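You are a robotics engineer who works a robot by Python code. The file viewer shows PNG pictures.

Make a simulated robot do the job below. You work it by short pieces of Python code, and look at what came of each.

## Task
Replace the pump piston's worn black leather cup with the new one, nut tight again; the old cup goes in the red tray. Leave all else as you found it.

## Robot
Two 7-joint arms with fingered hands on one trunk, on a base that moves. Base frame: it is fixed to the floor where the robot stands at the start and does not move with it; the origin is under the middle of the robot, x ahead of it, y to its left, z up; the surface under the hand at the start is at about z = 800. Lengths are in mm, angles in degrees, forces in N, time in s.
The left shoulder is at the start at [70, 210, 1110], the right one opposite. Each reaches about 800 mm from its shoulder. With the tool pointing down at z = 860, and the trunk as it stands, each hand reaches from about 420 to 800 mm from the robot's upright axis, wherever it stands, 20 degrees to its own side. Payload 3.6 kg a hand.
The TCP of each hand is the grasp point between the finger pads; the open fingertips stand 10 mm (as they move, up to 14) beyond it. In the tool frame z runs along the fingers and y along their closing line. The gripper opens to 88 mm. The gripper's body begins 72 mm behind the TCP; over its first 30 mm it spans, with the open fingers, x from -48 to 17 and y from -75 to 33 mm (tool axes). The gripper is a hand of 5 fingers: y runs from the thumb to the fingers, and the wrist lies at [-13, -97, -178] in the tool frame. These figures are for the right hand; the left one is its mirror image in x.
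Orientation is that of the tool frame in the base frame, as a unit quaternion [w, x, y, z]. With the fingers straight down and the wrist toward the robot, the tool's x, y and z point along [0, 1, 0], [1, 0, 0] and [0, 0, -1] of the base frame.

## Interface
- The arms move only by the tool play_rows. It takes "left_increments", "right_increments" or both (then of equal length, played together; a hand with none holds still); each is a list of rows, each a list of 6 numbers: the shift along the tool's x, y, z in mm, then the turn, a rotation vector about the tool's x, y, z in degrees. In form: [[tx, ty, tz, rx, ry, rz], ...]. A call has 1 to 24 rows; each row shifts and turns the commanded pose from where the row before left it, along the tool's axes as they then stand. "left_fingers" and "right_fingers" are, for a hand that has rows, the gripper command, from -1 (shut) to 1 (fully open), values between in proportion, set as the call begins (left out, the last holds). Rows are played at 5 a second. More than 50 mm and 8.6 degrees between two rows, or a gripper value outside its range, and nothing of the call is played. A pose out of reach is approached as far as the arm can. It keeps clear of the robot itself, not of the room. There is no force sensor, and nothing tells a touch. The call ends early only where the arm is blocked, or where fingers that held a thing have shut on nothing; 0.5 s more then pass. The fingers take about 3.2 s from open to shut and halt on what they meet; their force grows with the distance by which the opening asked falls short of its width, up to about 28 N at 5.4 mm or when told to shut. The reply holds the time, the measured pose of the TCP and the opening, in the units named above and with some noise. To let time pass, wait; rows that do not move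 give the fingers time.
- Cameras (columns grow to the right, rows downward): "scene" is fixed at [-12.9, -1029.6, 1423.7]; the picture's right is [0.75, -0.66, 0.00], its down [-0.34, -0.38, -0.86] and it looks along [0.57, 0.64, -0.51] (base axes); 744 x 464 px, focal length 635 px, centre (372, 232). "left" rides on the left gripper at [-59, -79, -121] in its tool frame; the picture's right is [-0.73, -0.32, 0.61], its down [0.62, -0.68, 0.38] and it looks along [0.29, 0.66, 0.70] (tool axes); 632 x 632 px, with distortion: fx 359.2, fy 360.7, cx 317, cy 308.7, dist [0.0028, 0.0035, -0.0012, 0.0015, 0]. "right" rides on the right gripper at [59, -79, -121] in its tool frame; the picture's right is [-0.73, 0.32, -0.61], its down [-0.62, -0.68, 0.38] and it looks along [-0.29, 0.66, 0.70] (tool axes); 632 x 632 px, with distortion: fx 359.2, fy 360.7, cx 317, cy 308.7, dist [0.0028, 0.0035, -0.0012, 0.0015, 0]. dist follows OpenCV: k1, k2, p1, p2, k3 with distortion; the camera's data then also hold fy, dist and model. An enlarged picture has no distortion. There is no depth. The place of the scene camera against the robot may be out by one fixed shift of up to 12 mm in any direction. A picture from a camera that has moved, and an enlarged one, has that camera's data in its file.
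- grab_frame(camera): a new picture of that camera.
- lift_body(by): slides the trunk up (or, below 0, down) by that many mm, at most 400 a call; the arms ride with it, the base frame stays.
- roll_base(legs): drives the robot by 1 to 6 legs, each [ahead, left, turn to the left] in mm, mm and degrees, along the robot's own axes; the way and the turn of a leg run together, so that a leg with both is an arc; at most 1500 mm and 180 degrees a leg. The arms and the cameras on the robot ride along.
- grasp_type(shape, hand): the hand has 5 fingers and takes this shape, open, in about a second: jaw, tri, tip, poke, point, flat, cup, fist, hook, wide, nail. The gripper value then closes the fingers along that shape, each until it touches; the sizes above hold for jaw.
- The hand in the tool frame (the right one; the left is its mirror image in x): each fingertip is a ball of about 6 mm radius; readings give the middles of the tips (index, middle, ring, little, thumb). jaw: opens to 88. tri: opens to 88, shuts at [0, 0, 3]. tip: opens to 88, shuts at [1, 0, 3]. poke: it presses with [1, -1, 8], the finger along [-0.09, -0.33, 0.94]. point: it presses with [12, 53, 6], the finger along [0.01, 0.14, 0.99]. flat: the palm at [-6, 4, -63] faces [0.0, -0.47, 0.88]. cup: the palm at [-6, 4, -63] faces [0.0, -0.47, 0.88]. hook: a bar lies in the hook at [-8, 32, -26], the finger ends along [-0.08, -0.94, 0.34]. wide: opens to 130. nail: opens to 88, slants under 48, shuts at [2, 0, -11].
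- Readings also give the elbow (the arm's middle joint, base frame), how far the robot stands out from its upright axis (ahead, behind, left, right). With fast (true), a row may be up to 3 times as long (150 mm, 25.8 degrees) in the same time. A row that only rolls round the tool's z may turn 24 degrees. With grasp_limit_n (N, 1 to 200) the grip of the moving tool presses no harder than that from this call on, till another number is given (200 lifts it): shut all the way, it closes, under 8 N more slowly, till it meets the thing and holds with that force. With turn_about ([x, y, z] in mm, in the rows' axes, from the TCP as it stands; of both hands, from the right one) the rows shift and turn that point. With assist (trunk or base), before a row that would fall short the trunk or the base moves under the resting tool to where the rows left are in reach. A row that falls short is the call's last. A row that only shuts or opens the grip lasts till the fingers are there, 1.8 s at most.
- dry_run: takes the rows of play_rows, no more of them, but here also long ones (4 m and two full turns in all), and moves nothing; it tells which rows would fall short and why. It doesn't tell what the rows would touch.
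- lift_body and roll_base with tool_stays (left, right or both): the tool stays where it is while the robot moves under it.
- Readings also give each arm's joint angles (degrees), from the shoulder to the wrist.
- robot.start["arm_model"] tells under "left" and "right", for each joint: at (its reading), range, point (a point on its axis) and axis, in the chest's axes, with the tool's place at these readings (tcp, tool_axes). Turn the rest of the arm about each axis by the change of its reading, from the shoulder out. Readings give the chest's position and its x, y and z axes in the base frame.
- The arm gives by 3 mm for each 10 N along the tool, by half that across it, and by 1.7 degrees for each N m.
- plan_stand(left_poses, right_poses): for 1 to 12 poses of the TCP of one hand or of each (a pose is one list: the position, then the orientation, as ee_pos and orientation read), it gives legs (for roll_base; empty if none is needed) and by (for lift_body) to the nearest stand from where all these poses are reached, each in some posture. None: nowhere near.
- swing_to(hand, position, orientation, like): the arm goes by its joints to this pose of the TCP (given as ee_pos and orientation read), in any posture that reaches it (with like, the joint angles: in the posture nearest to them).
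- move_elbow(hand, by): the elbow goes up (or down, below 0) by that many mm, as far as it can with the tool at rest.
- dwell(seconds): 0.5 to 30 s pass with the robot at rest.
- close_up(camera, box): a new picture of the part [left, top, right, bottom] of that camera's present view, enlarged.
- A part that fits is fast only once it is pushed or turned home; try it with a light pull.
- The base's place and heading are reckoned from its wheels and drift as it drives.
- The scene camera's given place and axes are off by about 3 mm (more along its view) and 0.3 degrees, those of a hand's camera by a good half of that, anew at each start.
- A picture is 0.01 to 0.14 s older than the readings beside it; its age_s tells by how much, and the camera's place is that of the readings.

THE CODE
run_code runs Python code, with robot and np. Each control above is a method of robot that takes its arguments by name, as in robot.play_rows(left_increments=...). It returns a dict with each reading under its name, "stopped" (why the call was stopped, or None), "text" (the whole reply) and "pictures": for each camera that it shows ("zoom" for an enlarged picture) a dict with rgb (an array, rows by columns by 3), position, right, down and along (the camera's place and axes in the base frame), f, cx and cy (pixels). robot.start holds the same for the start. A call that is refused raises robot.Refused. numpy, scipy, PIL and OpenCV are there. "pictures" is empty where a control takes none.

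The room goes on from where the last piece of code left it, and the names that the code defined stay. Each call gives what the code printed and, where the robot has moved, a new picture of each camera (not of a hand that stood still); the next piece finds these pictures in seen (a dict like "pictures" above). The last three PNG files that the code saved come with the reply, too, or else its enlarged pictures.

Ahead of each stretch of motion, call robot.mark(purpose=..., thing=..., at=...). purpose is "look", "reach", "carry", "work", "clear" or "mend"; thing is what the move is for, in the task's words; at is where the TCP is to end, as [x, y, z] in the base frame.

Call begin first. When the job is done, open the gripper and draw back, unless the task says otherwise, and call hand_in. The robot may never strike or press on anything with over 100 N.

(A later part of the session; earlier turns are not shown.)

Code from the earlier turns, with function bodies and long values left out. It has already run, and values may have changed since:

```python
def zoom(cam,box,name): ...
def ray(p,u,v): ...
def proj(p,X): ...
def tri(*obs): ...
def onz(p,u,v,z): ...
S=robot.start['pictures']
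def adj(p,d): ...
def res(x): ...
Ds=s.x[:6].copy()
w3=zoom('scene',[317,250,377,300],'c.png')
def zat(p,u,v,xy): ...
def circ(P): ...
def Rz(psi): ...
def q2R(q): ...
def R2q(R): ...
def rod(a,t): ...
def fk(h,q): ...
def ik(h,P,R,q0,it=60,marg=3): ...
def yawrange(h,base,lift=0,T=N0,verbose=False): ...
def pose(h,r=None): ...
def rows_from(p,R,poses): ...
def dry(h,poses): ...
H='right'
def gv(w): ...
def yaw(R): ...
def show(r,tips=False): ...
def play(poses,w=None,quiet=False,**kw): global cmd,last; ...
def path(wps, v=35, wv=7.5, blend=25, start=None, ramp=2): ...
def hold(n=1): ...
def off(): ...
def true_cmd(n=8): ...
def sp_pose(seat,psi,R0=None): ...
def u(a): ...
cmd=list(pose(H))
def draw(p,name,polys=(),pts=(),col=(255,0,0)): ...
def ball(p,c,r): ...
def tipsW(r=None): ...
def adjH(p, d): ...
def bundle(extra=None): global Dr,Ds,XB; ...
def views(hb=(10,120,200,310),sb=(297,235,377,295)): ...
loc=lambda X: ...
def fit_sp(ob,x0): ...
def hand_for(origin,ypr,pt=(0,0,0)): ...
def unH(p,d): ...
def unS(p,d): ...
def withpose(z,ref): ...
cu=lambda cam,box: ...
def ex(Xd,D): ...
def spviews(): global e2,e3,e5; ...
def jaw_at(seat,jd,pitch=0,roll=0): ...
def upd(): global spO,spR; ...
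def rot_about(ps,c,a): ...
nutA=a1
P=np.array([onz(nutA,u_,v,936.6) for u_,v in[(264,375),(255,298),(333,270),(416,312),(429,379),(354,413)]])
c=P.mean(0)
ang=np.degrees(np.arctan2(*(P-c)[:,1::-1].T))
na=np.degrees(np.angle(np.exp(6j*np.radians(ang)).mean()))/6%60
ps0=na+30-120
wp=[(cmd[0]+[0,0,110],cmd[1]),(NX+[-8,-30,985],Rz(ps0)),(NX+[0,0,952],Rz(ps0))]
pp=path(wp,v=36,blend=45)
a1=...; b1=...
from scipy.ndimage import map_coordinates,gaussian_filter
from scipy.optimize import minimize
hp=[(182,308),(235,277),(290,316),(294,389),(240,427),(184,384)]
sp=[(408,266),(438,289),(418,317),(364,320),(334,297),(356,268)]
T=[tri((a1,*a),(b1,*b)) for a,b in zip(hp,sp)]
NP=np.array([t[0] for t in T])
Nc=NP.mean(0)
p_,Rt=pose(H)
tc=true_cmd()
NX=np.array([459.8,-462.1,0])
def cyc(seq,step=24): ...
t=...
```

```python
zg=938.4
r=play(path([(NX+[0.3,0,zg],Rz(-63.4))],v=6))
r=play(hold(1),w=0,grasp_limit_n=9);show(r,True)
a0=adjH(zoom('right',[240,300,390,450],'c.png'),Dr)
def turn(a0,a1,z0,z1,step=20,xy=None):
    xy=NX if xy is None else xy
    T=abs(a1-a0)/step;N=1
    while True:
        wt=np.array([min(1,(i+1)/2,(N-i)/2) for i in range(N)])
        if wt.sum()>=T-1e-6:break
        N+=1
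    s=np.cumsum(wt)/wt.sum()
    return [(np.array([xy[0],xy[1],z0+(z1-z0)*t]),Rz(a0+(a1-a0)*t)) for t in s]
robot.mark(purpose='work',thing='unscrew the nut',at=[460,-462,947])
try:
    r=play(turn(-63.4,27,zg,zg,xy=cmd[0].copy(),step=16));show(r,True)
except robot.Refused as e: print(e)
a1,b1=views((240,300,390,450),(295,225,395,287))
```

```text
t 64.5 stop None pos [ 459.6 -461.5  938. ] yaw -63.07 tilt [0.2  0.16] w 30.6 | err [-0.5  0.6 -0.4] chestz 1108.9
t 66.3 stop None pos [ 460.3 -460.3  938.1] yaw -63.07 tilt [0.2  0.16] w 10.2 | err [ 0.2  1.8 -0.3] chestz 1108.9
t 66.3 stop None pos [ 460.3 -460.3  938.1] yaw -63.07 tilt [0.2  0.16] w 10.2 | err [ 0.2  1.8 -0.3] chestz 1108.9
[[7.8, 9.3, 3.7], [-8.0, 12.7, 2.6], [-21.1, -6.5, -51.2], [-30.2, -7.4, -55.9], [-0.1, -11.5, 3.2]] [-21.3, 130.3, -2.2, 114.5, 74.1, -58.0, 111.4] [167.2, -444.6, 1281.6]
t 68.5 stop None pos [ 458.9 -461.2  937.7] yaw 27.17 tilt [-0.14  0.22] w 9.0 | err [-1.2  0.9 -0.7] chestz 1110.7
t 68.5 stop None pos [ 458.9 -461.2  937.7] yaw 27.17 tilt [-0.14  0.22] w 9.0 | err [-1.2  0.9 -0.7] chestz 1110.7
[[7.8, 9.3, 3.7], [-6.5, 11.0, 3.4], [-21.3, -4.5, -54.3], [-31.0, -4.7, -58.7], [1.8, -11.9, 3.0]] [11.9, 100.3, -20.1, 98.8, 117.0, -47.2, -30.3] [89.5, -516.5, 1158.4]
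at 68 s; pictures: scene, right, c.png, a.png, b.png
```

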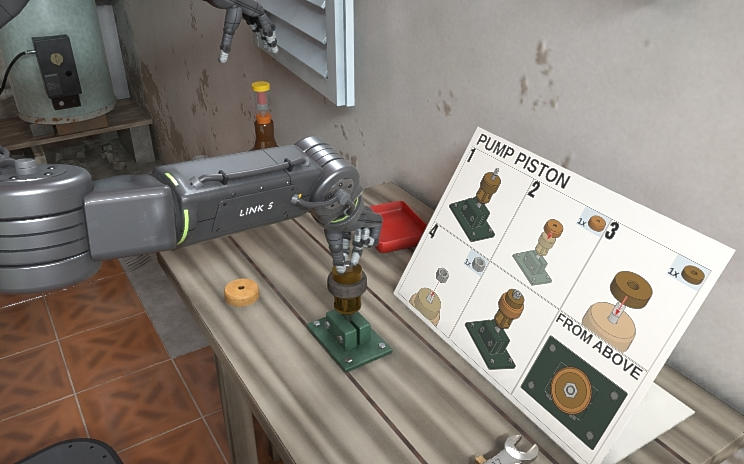

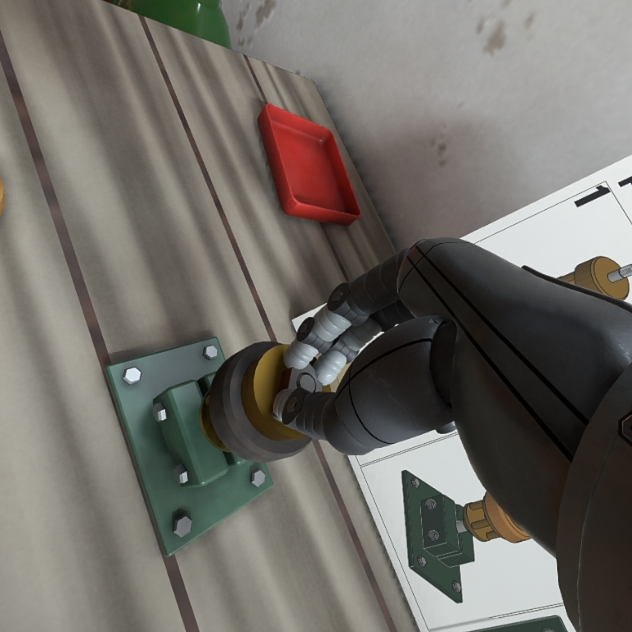

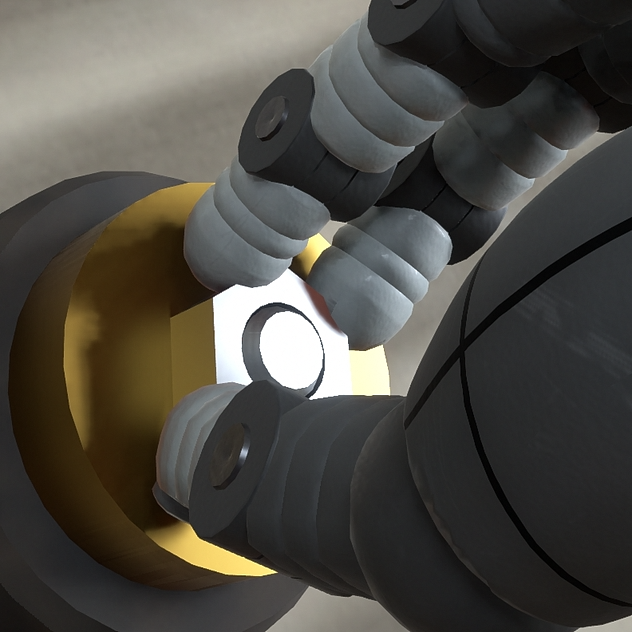

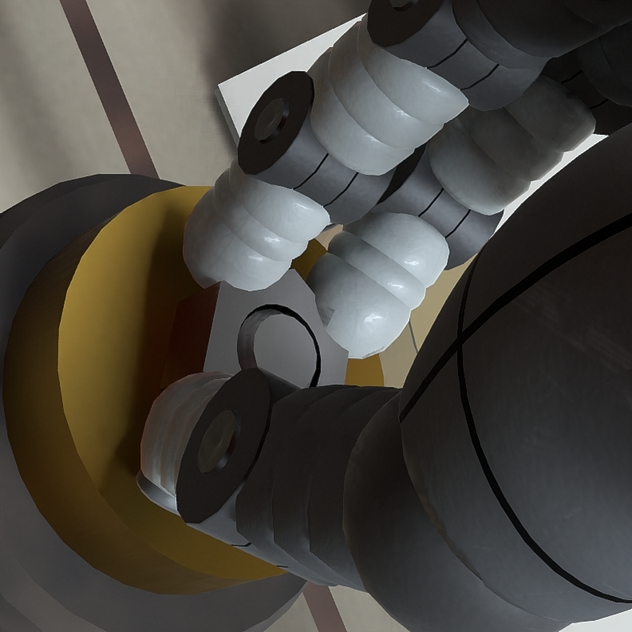

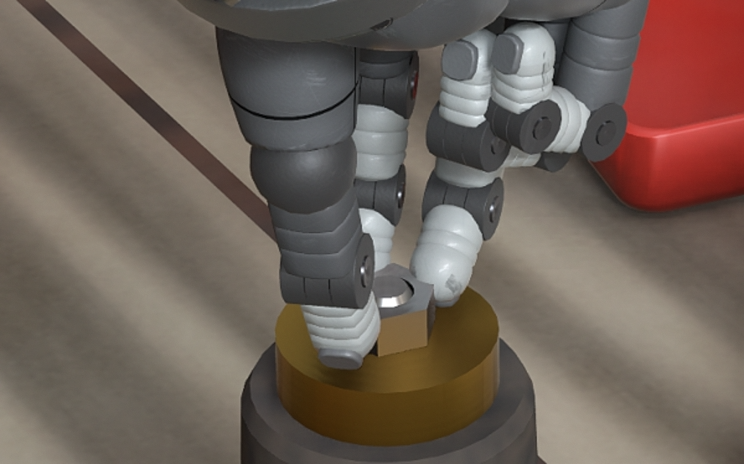

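```python
def hexpts(c,th,r=9.815):
    a=np.radians(th+60*np.arange(7));return np.c_[c[0]+r*np.cos(a),c[1]+r*np.sin(a),np.full(7,c[2])]
def pj(p,X):
    Y=X-p['position'];z=Y@p['along'];return np.stack([p['cx']+p['f']*(Y@p['right'])/z,p['cy']+p['f']*(Y@p['down'])/z],-1)
def edge_score(G,segs,cap=12):
    t=np.linspace(.08,.92,14)[None,:,None];P=segs[:,0,None]*(1-t)+segs[:,1,None]*t
    d=segs[:,1]-segs[:,0];n=np.stack([-d[:,1],d[:,0]],1)/np.linalg.norm(d,axis=1)[:,None]
    co=[P[...,1].ravel(),P[...,0].ravel()];N=np.repeat(n,14,0);s=0
    for gx,gy in G: s=s+(map_coordinates(gx,co,order=1)*N[:,0]+map_coordinates(gy,co,order=1)*N[:,1])**2
    return np.tanh(np.sqrt(s)/cap).mean()
def grads(p,sg=1.8):
    im=p['rgb'].astype(float);return [(gaussian_filter(im[...,k],sg,order=(0,1)),gaussian_filter(im[...,k],sg,order=(1,0))) for k in range(3)]
def hexsegs(p,c,th):
    Tp=hexpts(c,th);B=Tp-[0,0,8];sg=[(Tp[k],Tp[k+1]) for k in range(6)]
    for k in range(6):
        if u(th+60*k+30)@(p['position']-Tp[k])>0: sg+=[(B[k],B[k+1])]
    return pj(p,np.array(sg))
SXY=np.array([459.61,-462.14])
def nut_scene(p,zr=(935,948)):
    G=grads(p);best=max((edge_score(G,hexsegs(p,[*SXY,z],th)),z,th) for z in np.arange(*zr,0.4) for th in range(0,60,3))
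    f=lambda x:-edge_score(G,hexsegs(p,np.r_[SXY,x[0]]+x[2]*p['right'],x[1]*5))
    s=minimize(f,[best[1],best[2]/5,0],method='Nelder-Mead',options=dict(initial_simplex=np.array([best[1],best[2]/5,0])+np.r_[np.zeros((1,3)),np.eye(3)*.2]))
    return s.x[0],(s.x[1]*5)%60,-s.fun,s.x[2]
def nut_look(name='b.png'):
    p=adj(cu('scene',[307,238,387,288]),Ds);z,th,sc_,dx=nut_scene(p)
    draw(p,name,[hexpts(np.r_[SXY,z]+dx*p['right'],th)]);print('nut top %.2f corner %.1f score %.2f dx %.2f'%(z,th,sc_,dx));return z,th
print('start',nut_scene(adj(w3,Ds)))
NX=np.array([460.1,-462.5,0])
r=play(hold(1)+turn(27,-100,zg,zg),w=27);show(r,True)
z,th=nut_look()
a1=adjH(zoom('right',[240,300,390,450],'a.png'),Dr)
```

```text
start (np.float64(936.337553476427), np.float64(51.82590292197615), np.float64(0.7782643219287825), np.float64(-0.017203136797445936))
t 71.7 stop None pos [ 459.6 -462.8  937.9] yaw -99.76 tilt [-0.11  0.01] w 25.8 | err [-0.5 -0.3 -0.5] chestz 1108.9
t 71.7 stop None pos [ 459.6 -462.8  937.9] yaw -99.76 tilt [-0.11  0.01] w 25.8 | err [-0.5 -0.3 -0.5] chestz 1108.9
[[7.2, 20.0, 3.2], [-7.7, 19.1, 2.8], [-20.3, -6.0, -46.3], [-29.9, -7.8, -52.0], [0.0, -21.3, 3.3]] [-34.6, 138.1, 7.0, 102.4, 94.6, -73.9, 133.2] [223.9, -412.2, 1284.3]
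nut top 937.00 corner 41.4 score 0.51 dx -0.04
at 72 s; pictures: scene, right, b.png, a.png
```

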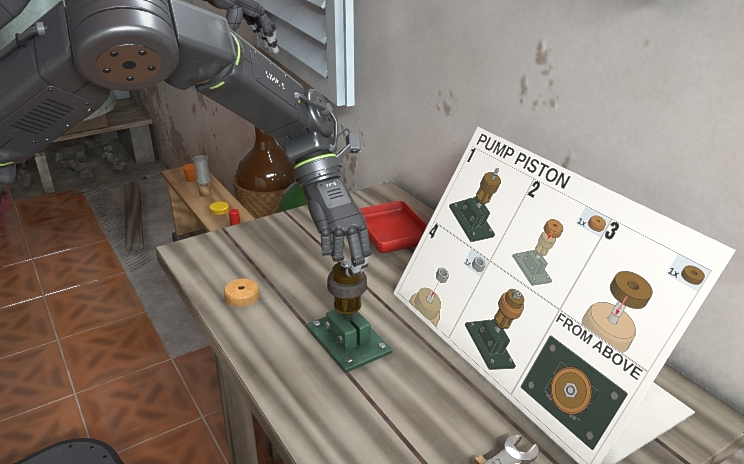

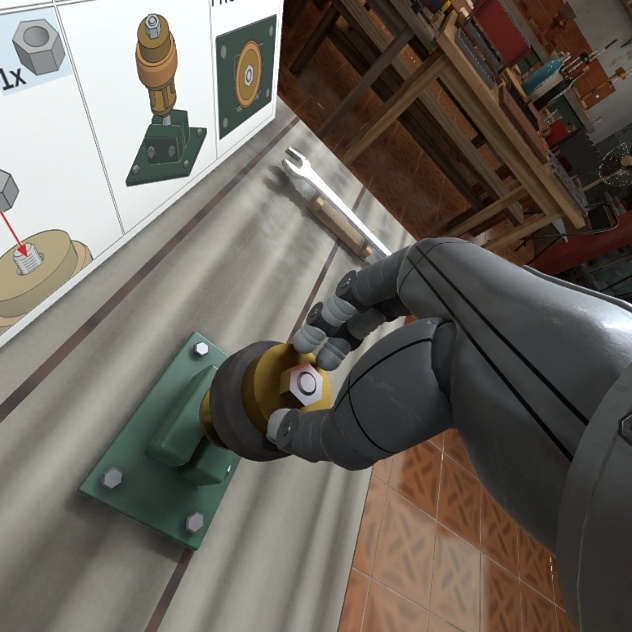

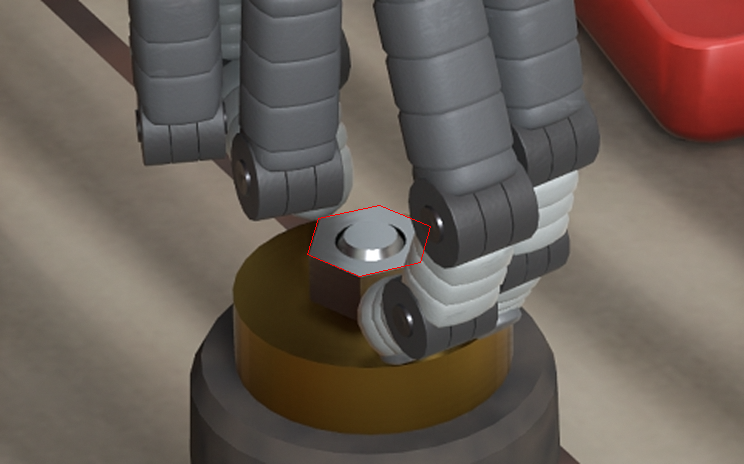

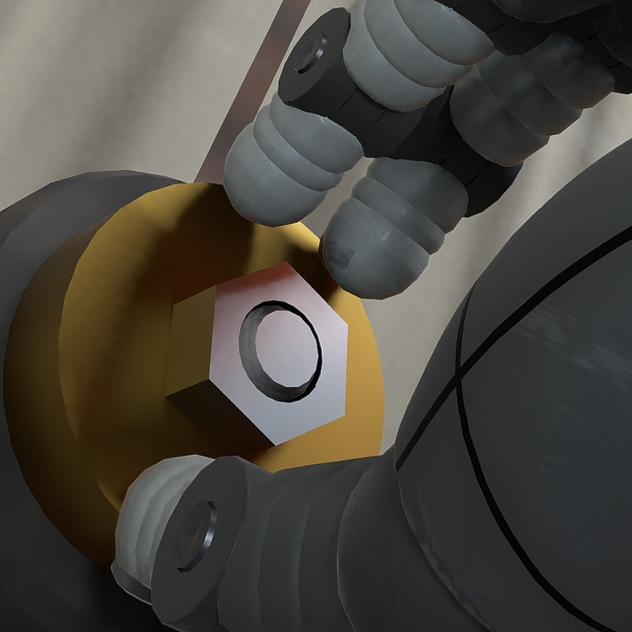

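```python
def stroke(a_end,a_back,z,dz,zmin=937.9):
    a=yaw(cmd[1]);z0=cmd[0][2];z1=max(zmin,z+dz+0.4)
    r=play(hold(1)+turn(a,a_end,z0,z1),w=0,quiet=True);w=r['right_width'];e=off()
    r=play(hold(1)+turn(a_end,a_back,z1,z1,step=23),w=27,quiet=True)
    print('t',r['t'],'w',w,'err',e,off(),r['right_joint angles'])
    return nut_look()
for i in range(3):
    z,th=stroke(33,-98,z,0.5)
a1=adjH(zoom('right',[240,300,390,450],'a.png'),Dr)
```

```text
t 78.0 w 9.3 err [0.  0.1 0.3] [0.1 0.9 0.4] [-34.0, 137.8, 6.5, 103.4, 93.4, -72.8, 132.4]
nut top 937.57 corner 45.3 score 0.65 dx -0.19
t 84.7 w 11.5 err [-2.    1.3  -0.27] [0.8  0.7  0.93] [-34.0, 136.7, 7.6, 103.5, 92.4, -74.0, 132.5]
nut top 938.10 corner 44.8 score 0.64 dx -0.22
t 91.2 w 9.2 err [-2.9  1.3  0.5] [ 1.2  2.1 -0.7] [-33.6, 138.1, 6.4, 103.6, 93.5, -72.8, 132.5]
nut top 938.62 corner 50.5 score 0.57 dx -0.02
at 91 s; pictures: scene, b.png, a.png
```

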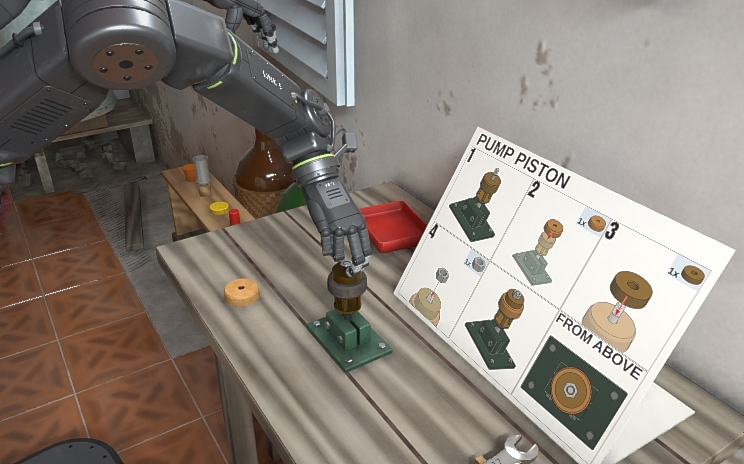

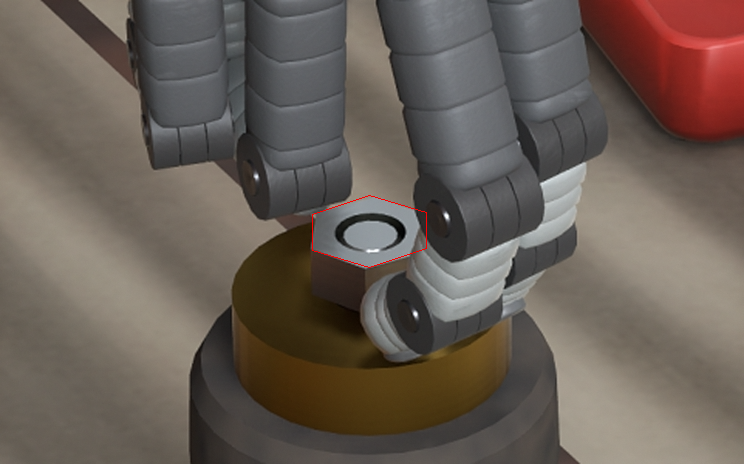

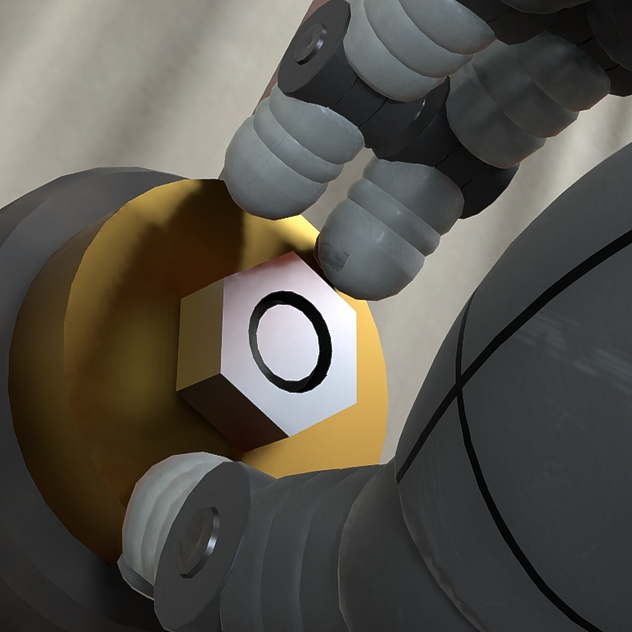

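```python
tc=true_cmd();print(tc-cmd[0]);cmd[0]=tc
NX=np.array([459.9,-462.6,0])
for i in range(9):
    zp=z
    z,th=stroke(33,-97,z,0.5)
    if z-zp<0.3 or z-zp>0.9 or z>943.0:break
a1=adjH(zoom('right',[240,300,390,450],'a.png'),Dr)
```

```text
[-0.16  0.09  0.15]
t 97.7 w 13.8 err [-0.3   0.9   0.38] [-0.7  -0.6  -0.02] [-33.5, 137.6, 6.5, 103.6, 93.0, -72.9, 131.7]
nut top 939.00 corner 47.3 score 0.66 dx -0.06
t 104.4 w 10.0 err [-2.3  0.   0.1] [0.6 1.  0.9] [-33.3, 137.4, 6.7, 103.8, 92.8, -73.1, 131.6]
nut top 939.57 corner 47.6 score 0.59 dx -0.18
t 110.9 w 10.9 err [-2.2   1.    0.23] [ 0.9  -0.6   0.23] [-33.3, 136.8, 7.1, 103.5, 92.5, -73.7, 131.5]
nut top 939.83 corner 50.5 score 0.62 dx 0.17
at 111 s; pictures: scene, b.png, a.png
```

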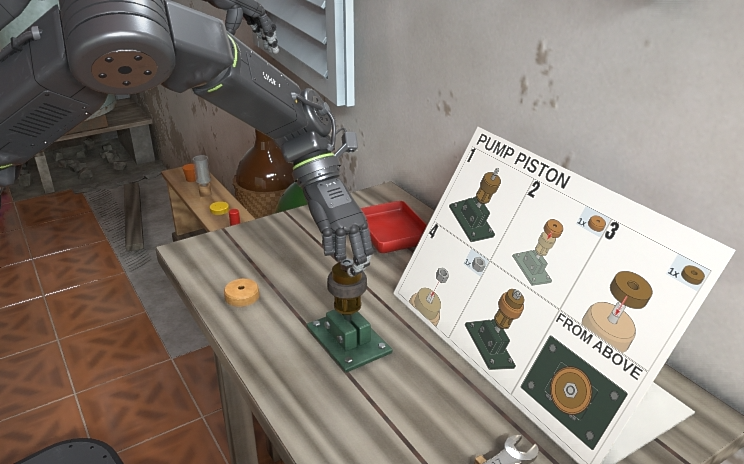

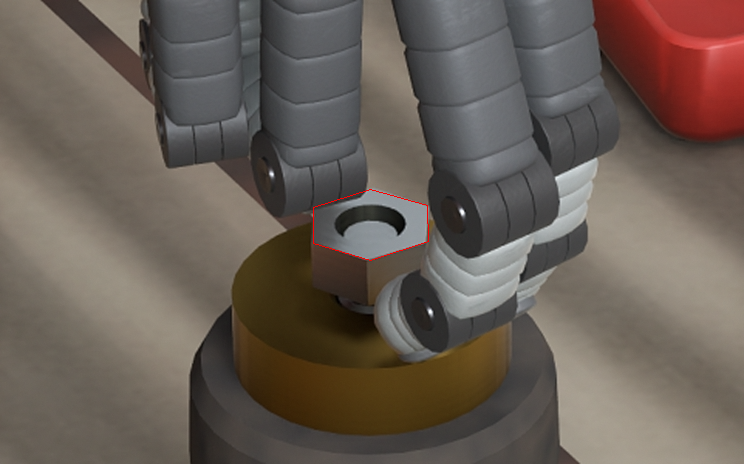

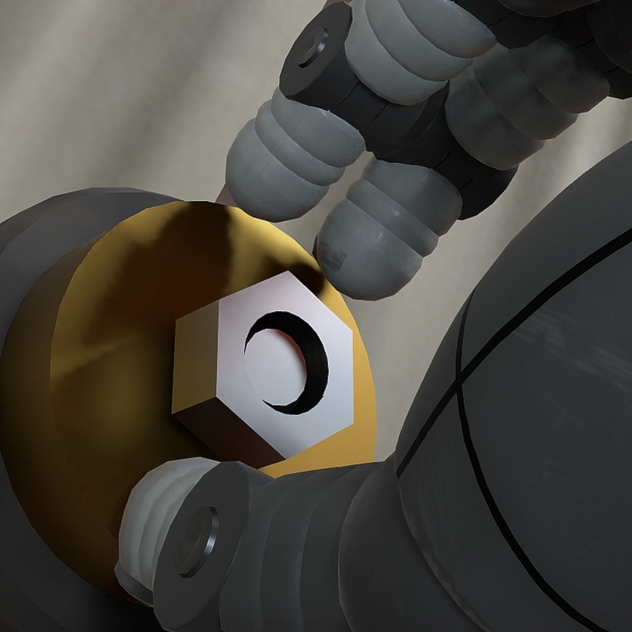

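```python
zs=[939.57,z]
for i in range(8):
    z,th=stroke(33,-97,z,0.5);zs.append(z)
    if z-zs[-3]<0.55 or z-zs[-2]>1.0 or z>943.0:break
a1=adjH(zoom('right',[240,300,390,450],'a.png'),Dr)
```

```text
t 117.3 w 12.4 err [-2.2   2.3   0.67] [-1.8  -0.4  -1.73] [-33.0, 137.6, 6.2, 104.0, 92.9, -72.8, 131.9]
nut top 940.59 corner 50.5 score 0.59 dx -0.29
t 123.7 w 12.2 err [-1.5  -0.1  -0.69] [ 1.   -0.2  -0.49] [-33.1, 138.4, 5.8, 103.7, 93.7, -72.2, 131.5]
nut top 941.07 corner 45.2 score 0.61 dx -0.11
t 130.1 w 9.2 err [-1.4   0.    0.33] [-0.6   0.7   0.03] [-32.7, 137.4, 6.5, 103.9, 93.0, -73.1, 131.5]
nut top 941.49 corner 42.2 score 0.58 dx -0.07
t 136.3 w 9.6 err [-1.    0.9   0.41] [1.   0.1  0.51] [-33.0, 137.3, 6.8, 103.7, 92.9, -73.7, 131.6]
nut top 942.02 corner 42.2 score 0.67 dx -0.06
t 142.7 w 11.1 err [-0.3   0.1   0.08] [-1.1  -0.5   1.18] [-32.9, 136.9, 7.1, 103.7, 92.8, -73.8, 131.1]
nut top 942.40 corner 50.5 score 0.63 dx 0.31
t 149.2 w 11.1 err [-1.3 -0.1  2.2] [-1.   0.4  1.4] [-32.3, 137.8, 5.9, 104.0, 93.4, -72.6, 131.1]
nut top 942.34 corner 51.8 score 0.60 dx 0.16
at 149 s; pictures: scene, right, b.png, a.png
```

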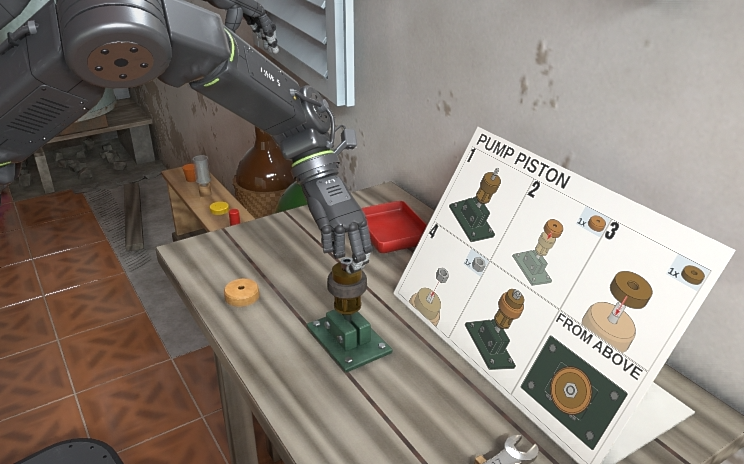

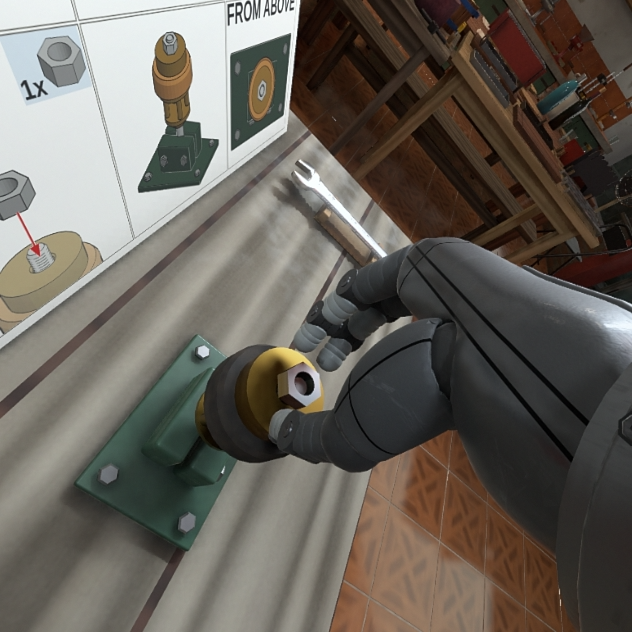

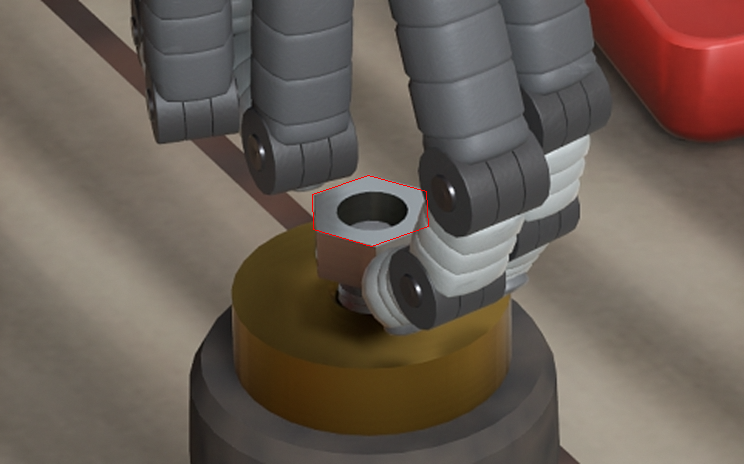

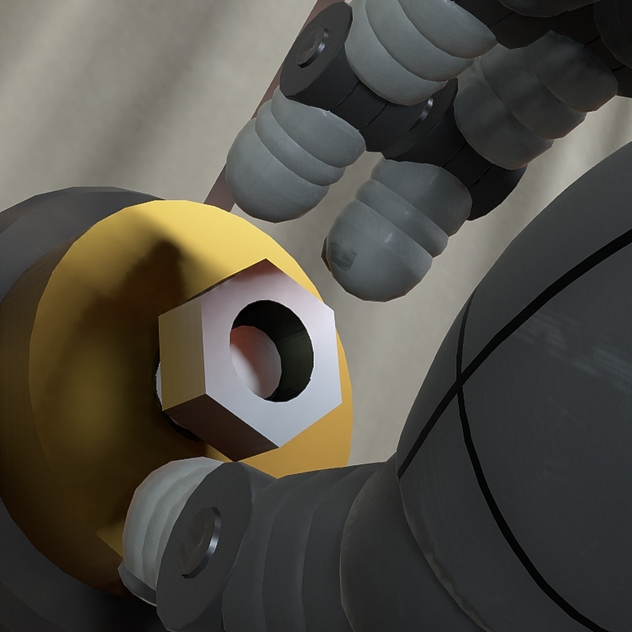

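```python
tc=true_cmd();print(tc-cmd[0]);cmd[0]=tc
robot.mark(purpose='reach',thing='nut',at=[460,-462,942.5])
r=play([(np.array([460.3,-462.5,941.9]),Rz(-98))]+[(np.array([460.3,-462.5,941.9]),Rz(-98))]*4,w=0,grasp_limit_n=7);show(r,True)
robot.mark(purpose='carry',thing='nut',at=[492,-340,810])
r=play([(np.array([460.2,-462.5,zz]),Rz(a)) for zz,a in[(942.8,-95),(944,-91),(945.5,-87),(947.5,-83),(950,-80)]]);show(r,True)
a1,b1=views((240,300,390,450),(307,232,387,282))
```

```text
[ 0.14 -0.21  1.05]
t 150.7 stop None pos [ 460.  -462.4  942.6] yaw -97.68 tilt [0.25 0.33] w 12.0 | err [-0.3  0.1  0.7] chestz 1109.2
t 150.7 stop None pos [ 460.  -462.4  942.6] yaw -97.68 tilt [0.25 0.33] w 12.0 | err [-0.3  0.1  0.7] chestz 1109.2
[[7.2, 10.3, 2.6], [-7.7, 13.0, 2.6], [-21.3, -6.1, -48.9], [-30.2, -7.5, -53.7], [0.4, -11.7, 2.9]] [-33.1, 138.0, 6.2, 103.4, 93.9, -72.8, 131.7] [222.6, -414.2, 1285.7]
t 152.1 stop None pos [ 459.7 -463.5  949.5] yaw -80.13 tilt [0.1  0.12] w 11.9 | err [-0.5 -1.  -0.5] chestz 1109.1
t 152.1 stop None pos [ 459.7 -463.5  949.5] yaw -80.13 tilt [0.1  0.12] w 11.9 | err [-0.5 -1.  -0.5] chestz 1109.1
[[7.2, 10.3, 2.6], [-7.7, 13.0, 2.6], [-21.7, -4.3, -54.5], [-31.2, -5.1, -57.9], [-0.4, -11.2, 1.5]] [-26.0, 135.3, 2.1, 109.9, 84.7, -65.9, 121.2] [193.0, -426.3, 1293.6]
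at 152 s; pictures: scene, right, a.png, b.png
```

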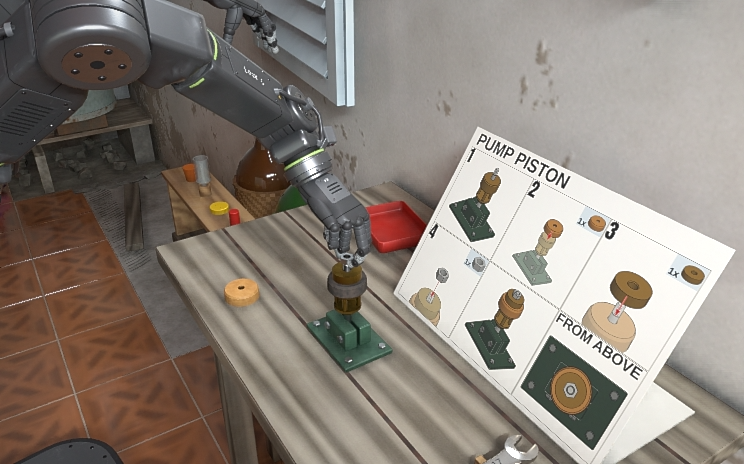

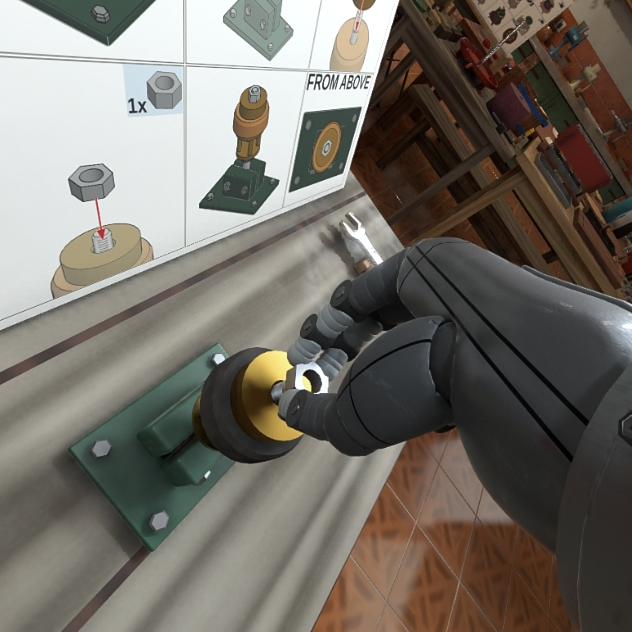

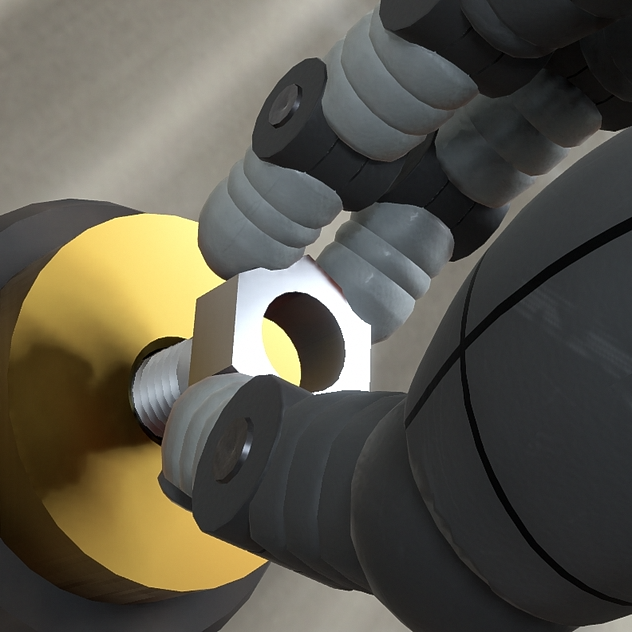

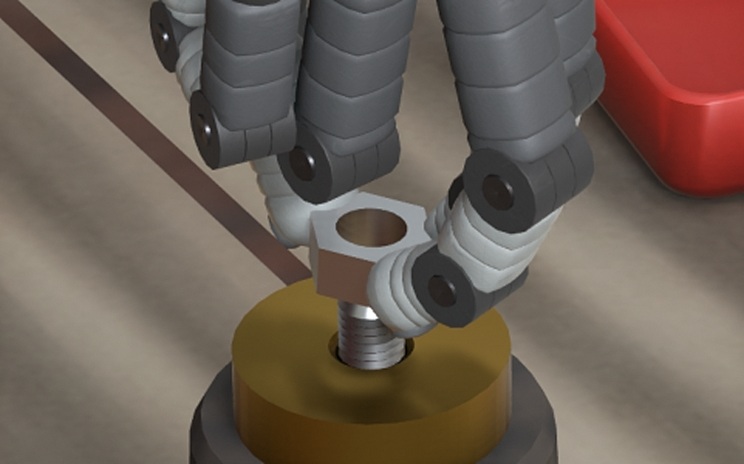

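```python
NUTP=np.array([497,-345,0.])
wp=[(np.array([463,-452,960]),Rz(-76)),(NUTP+[0,-5,950],Rz(-50)),(NUTP+[0,0,820],Rz(-40))]
pp=path(wp,v=30,blend=40)+[(NUTP+[0,0,zz],Rz(-40)) for zz in(814,810.5,808.4)]
t=dry(H,pp[:24]).split('\n')[0];print(len(pp),t)
if t.startswith('every'):
    robot.mark(purpose='carry',thing='nut',at=[497,-345,808.5])
    r=play(pp);show(r,True)
    sx,sy=proj(adj(S['scene'],Ds),NUTP+[0,0,810])[0]
    a1,b1=views((240,300,390,450),(int(sx-40),int(sy-25),int(sx+40),int(sy+25)))
```

```text
14 every row is in reach
t 155.4 stop None pos [ 497.3 -344.1  810.3] yaw -39.95 tilt [0.11 0.3 ] w 11.2 | err [0.3 0.9 1.9] chestz 1109.5
t 155.4 stop None pos [ 497.3 -344.1  810.3] yaw -39.95 tilt [0.11 0.3 ] w 11.2 | err [0.3 0.9 1.9] chestz 1109.5
[[7.7, 9.2, 3.6], [-6.2, 12.9, 2.9], [-21.7, -4.3, -54.5], [-31.2, -5.1, -57.9], [0.3, -11.4, 2.6]] [-57.6, 132.3, 21.3, 114.8, 47.3, -54.6, 124.3] [264.1, -429.0, 1203.7]
at 155 s; pictures: scene, right, a.png, b.png
```

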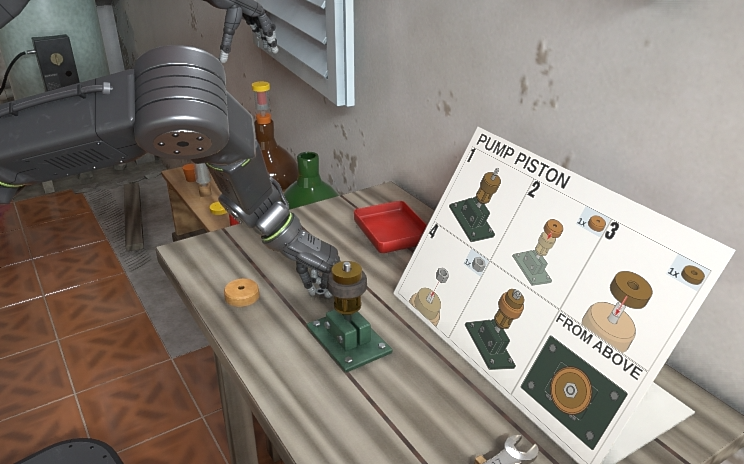

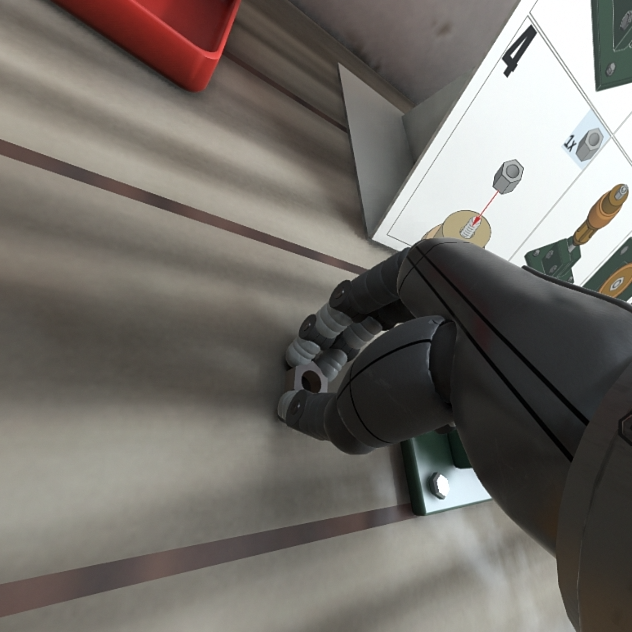

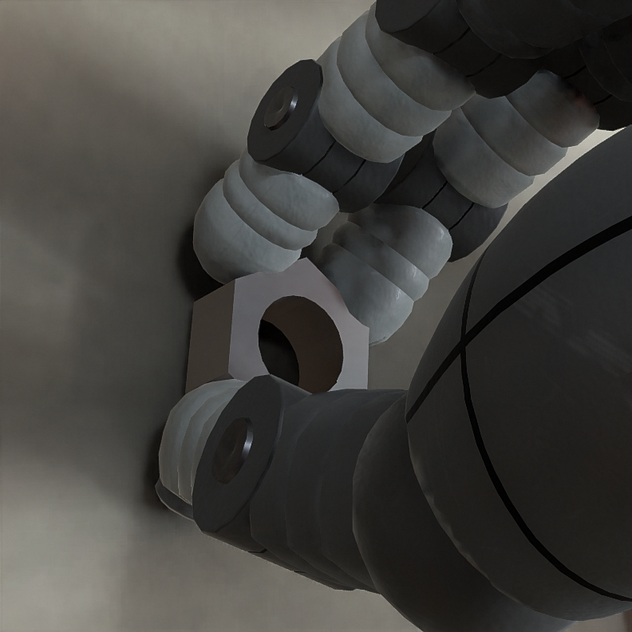

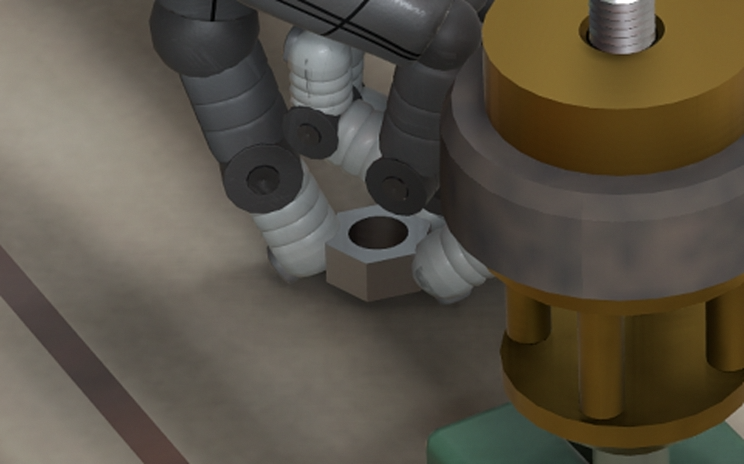

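```python
robot.mark(purpose='clear',thing='nut',at=[497,-345,900])
r=play(hold(1),w=28);show(r,True)
nut_rel=pose(H)
nA=adjH(zoom('right',[240,300,390,450],'c.png'),Dr);nB=adj(cu('scene',[int(sx-40),int(sy-25),int(sx+40),int(sy+25)]),Ds)
wp=[(NUTP+[0,0,965],Rz(-45)),(NX+[0,0,968],Rz(-50)),(NX+[0,0.3,927],Rz(-50))]
pp=path(wp,v=34,blend=32)
t=dry(H,pp[:24]).split('\n')[0];print(len(pp),t)
if t.startswith('every'):
    robot.mark(purpose='reach',thing='brass washer',at=[460,-462,927])
    r=play(pp,w=58);show(r,True)
    a1,b1=views((200,270,420,490),(297,232,397,294))
```

```text
t 157.0 stop None pos [ 497.6 -344.6  809.4] yaw -39.95 tilt [0.26 0.25] w 32.2 | err [0.6 0.4 1. ] chestz 1109.4
t 157.0 stop None pos [ 497.6 -344.6  809.4] yaw -39.95 tilt [0.26 0.25] w 32.2 | err [0.6 0.4 1. ] chestz 1109.4
[[6.9, 18.9, 2.6], [-6.6, 24.5, 2.7], [-21.5, -6.0, -46.8], [-31.0, -6.8, -52.4], [0.3, -19.5, 1.9]] [-57.8, 132.4, 21.3, 114.7, 47.0, -54.7, 124.6] [265.4, -430.9, 1203.2]
11 every row is in reach
t 159.8 stop None pos [ 459.2 -463.5  925.7] yaw -49.87 tilt [0.28 0.23] w 58.0 | err [-0.7 -1.2 -1.3] chestz 1108.7
t 159.8 stop None pos [ 459.2 -463.5  925.7] yaw -49.87 tilt [0.28 0.23] w 58.0 | err [-0.7 -1.2 -1.3] chestz 1108.7
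[[6.3, 35.7, 3.3], [-6.9, 34.9, 3.1], [-21.1, -6.4, -45.8], [-31.0, -6.8, -52.4], [-0.5, -36.0, 3.1]] [-16.1, 113.7, 0.3, 116.4, 62.9, -62.4, 95.6] [132.8, -493.2, 1217.9]
at 160 s; pictures: scene, right, c.png, a.png, b.png
```

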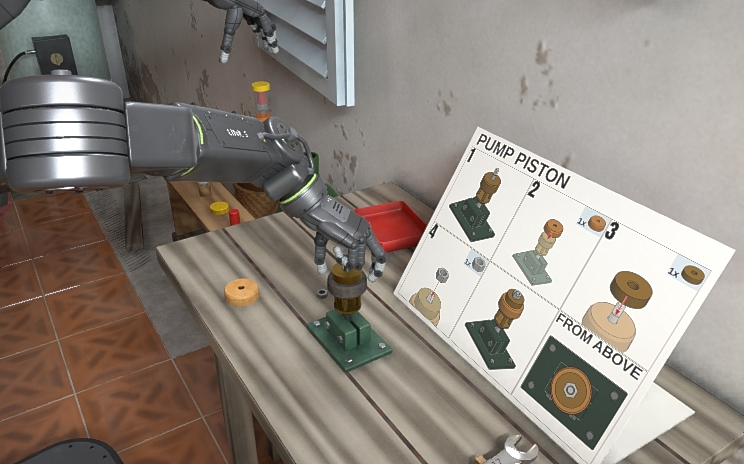

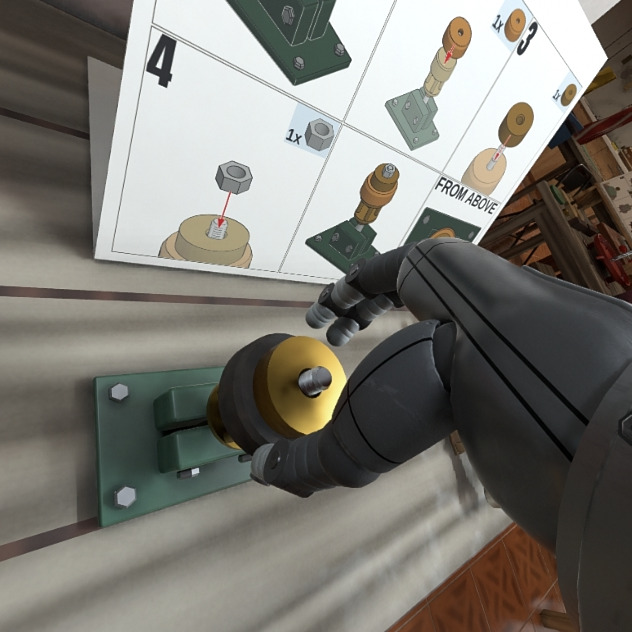

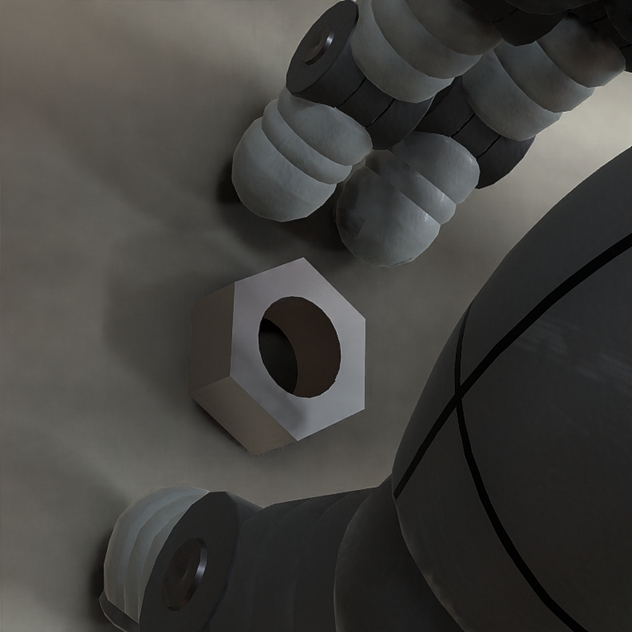

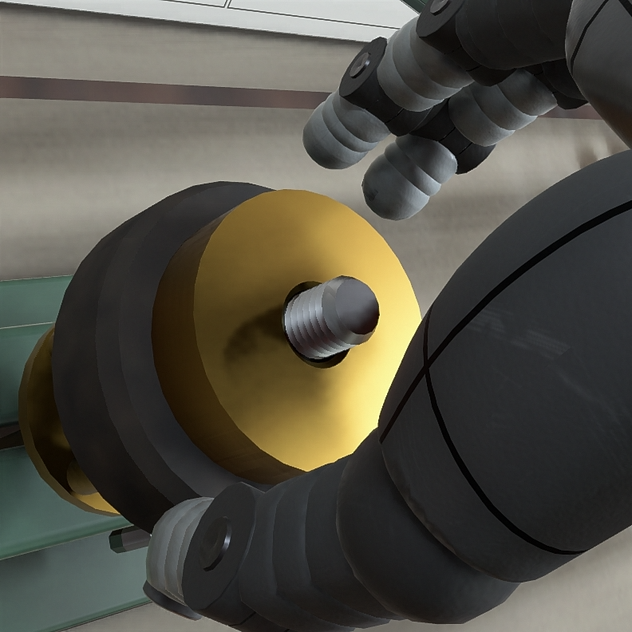

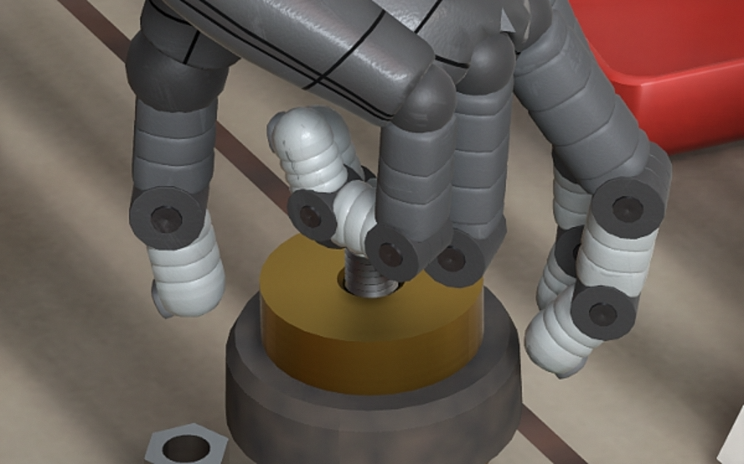

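```python
c0=cmd[0]+[0.4,0.7,0.9]
r=play([(c0,cmd[1])]*5,w=0,grasp_limit_n=10);show(r,True)
wash_grip=pose(H)
robot.mark(purpose='carry',thing='brass washer',at=[505,-282,811])
r=play([(c0+[0,0,d],cmd[1]) for d in(3,9,17,26,34)]);show(r,True)
a1,b1=views((200,270,420,490),(297,222,397,284))
```

```text
t 161.3 stop None pos [ 460.8 -462.7  926.3] yaw -49.87 tilt [0.28 0.23] w 34.8 | err [ 0.5 -1.1 -1.6] chestz 1108.7
t 161.3 stop None pos [ 460.8 -462.7  926.3] yaw -49.87 tilt [0.28 0.23] w 34.8 | err [ 0.5 -1.1 -1.6] chestz 1108.7
[[6.9, 23.0, 2.4], [-6.8, 23.2, 2.8], [-21.4, -6.5, -48.2], [-30.7, -6.4, -52.9], [1.4, -25.2, 2.0]] [-16.2, 113.9, 0.6, 116.4, 63.1, -62.6, 95.6] [131.0, -489.5, 1220.9]
t 162.8 stop None pos [ 458.9 -462.2  960.1] yaw -49.87 tilt [0.28 0.23] w 32.7 | err [-1.4 -0.6 -1.8] chestz 1108.7
t 162.8 stop None pos [ 458.9 -462.2  960.1] yaw -49.87 tilt [0.28 0.23] w 32.7 | err [-1.4 -0.6 -1.8] chestz 1108.7
[[7.2, 22.7, 4.2], [-6.5, 22.7, 4.1], [-21.1, -5.3, -54.0], [-31.3, -4.8, -58.5], [0.1, -25.3, 2.9]] [-10.4, 115.1, 0.2, 116.4, 68.2, -65.0, 91.4] [121.1, -487.7, 1229.9]
at 163 s; pictures: scene, right, a.png, b.png
```

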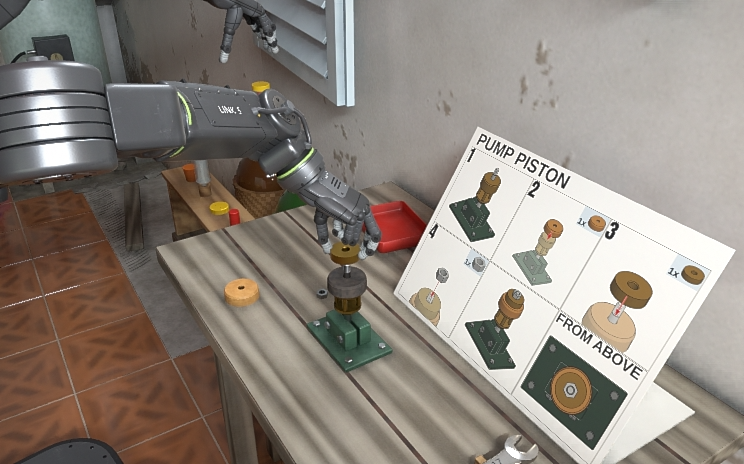

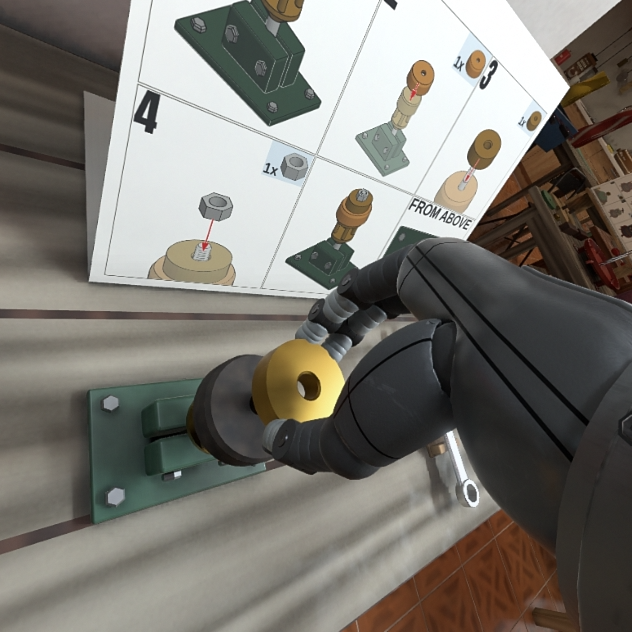

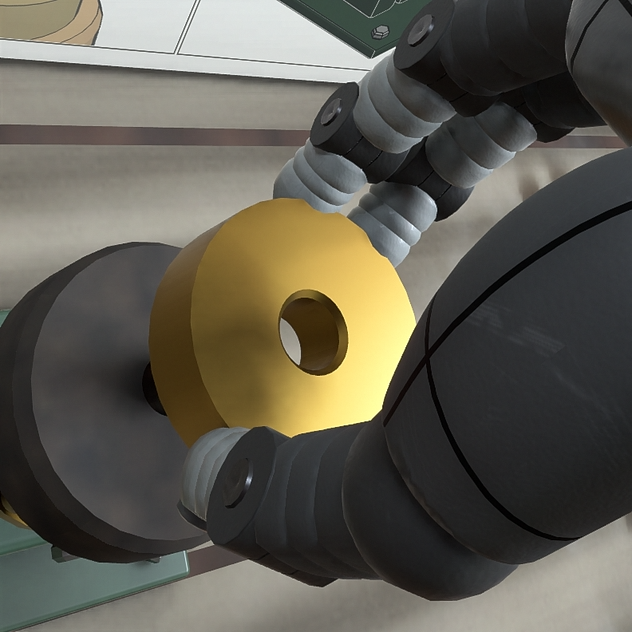

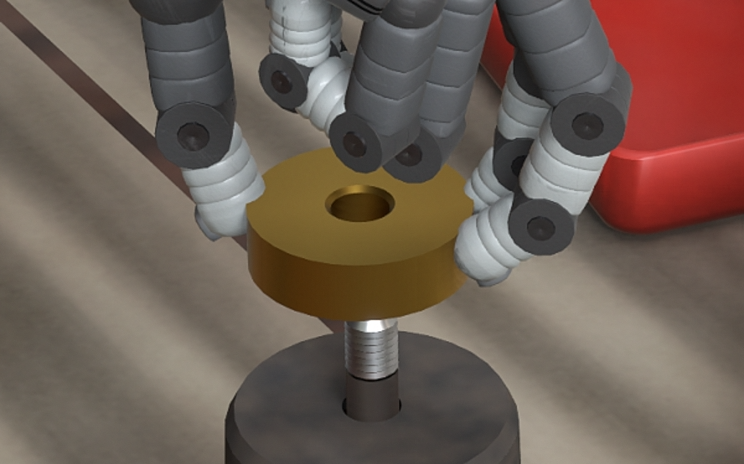

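```python
WP=np.array([508,-283,0.])
wp=[(WP+[-3,-35,955],Rz(-40)),(WP+[0,0,824],Rz(-30))]
pp=path(wp,v=30,blend=50)+[(WP+[0,0,zz],Rz(-30)) for zz in(816,812,809.8)]
t=dry(H,pp[:24]).split('\n')[0];print(len(pp),t)
def sbox(P,w=50):
    sx,sy=proj(adj(S['scene'],Ds),P)[0];return (int(sx-w),int(sy-w*.625),int(sx+w),int(sy+w*.625))
if t.startswith('every'):
    r=play(pp);show(r,True)
    a1,b1=views((200,270,420,490),sbox(WP+[0,0,815]))
```

```text
15 every row is in reach
t 166.3 stop None pos [ 506.8 -283.2  810.4] yaw -29.84 tilt [0.03 0.41] w 32.8 | err [-1.2 -0.2  0.6] chestz 1108.2
t 166.3 stop None pos [ 506.8 -283.2  810.4] yaw -29.84 tilt [0.03 0.41] w 32.8 | err [-1.2 -0.2  0.6] chestz 1108.2
[[7.6, 21.6, 3.5], [-6.9, 21.6, 3.3], [-21.3, -4.2, -54.4], [-31.3, -4.8, -58.5], [0.0, -26.1, 3.1]] [-61.8, 136.8, 28.3, 116.1, 45.8, -55.2, 121.9] [287.8, -411.2, 1198.6]
at 166 s; pictures: scene, right, a.png, b.png
```

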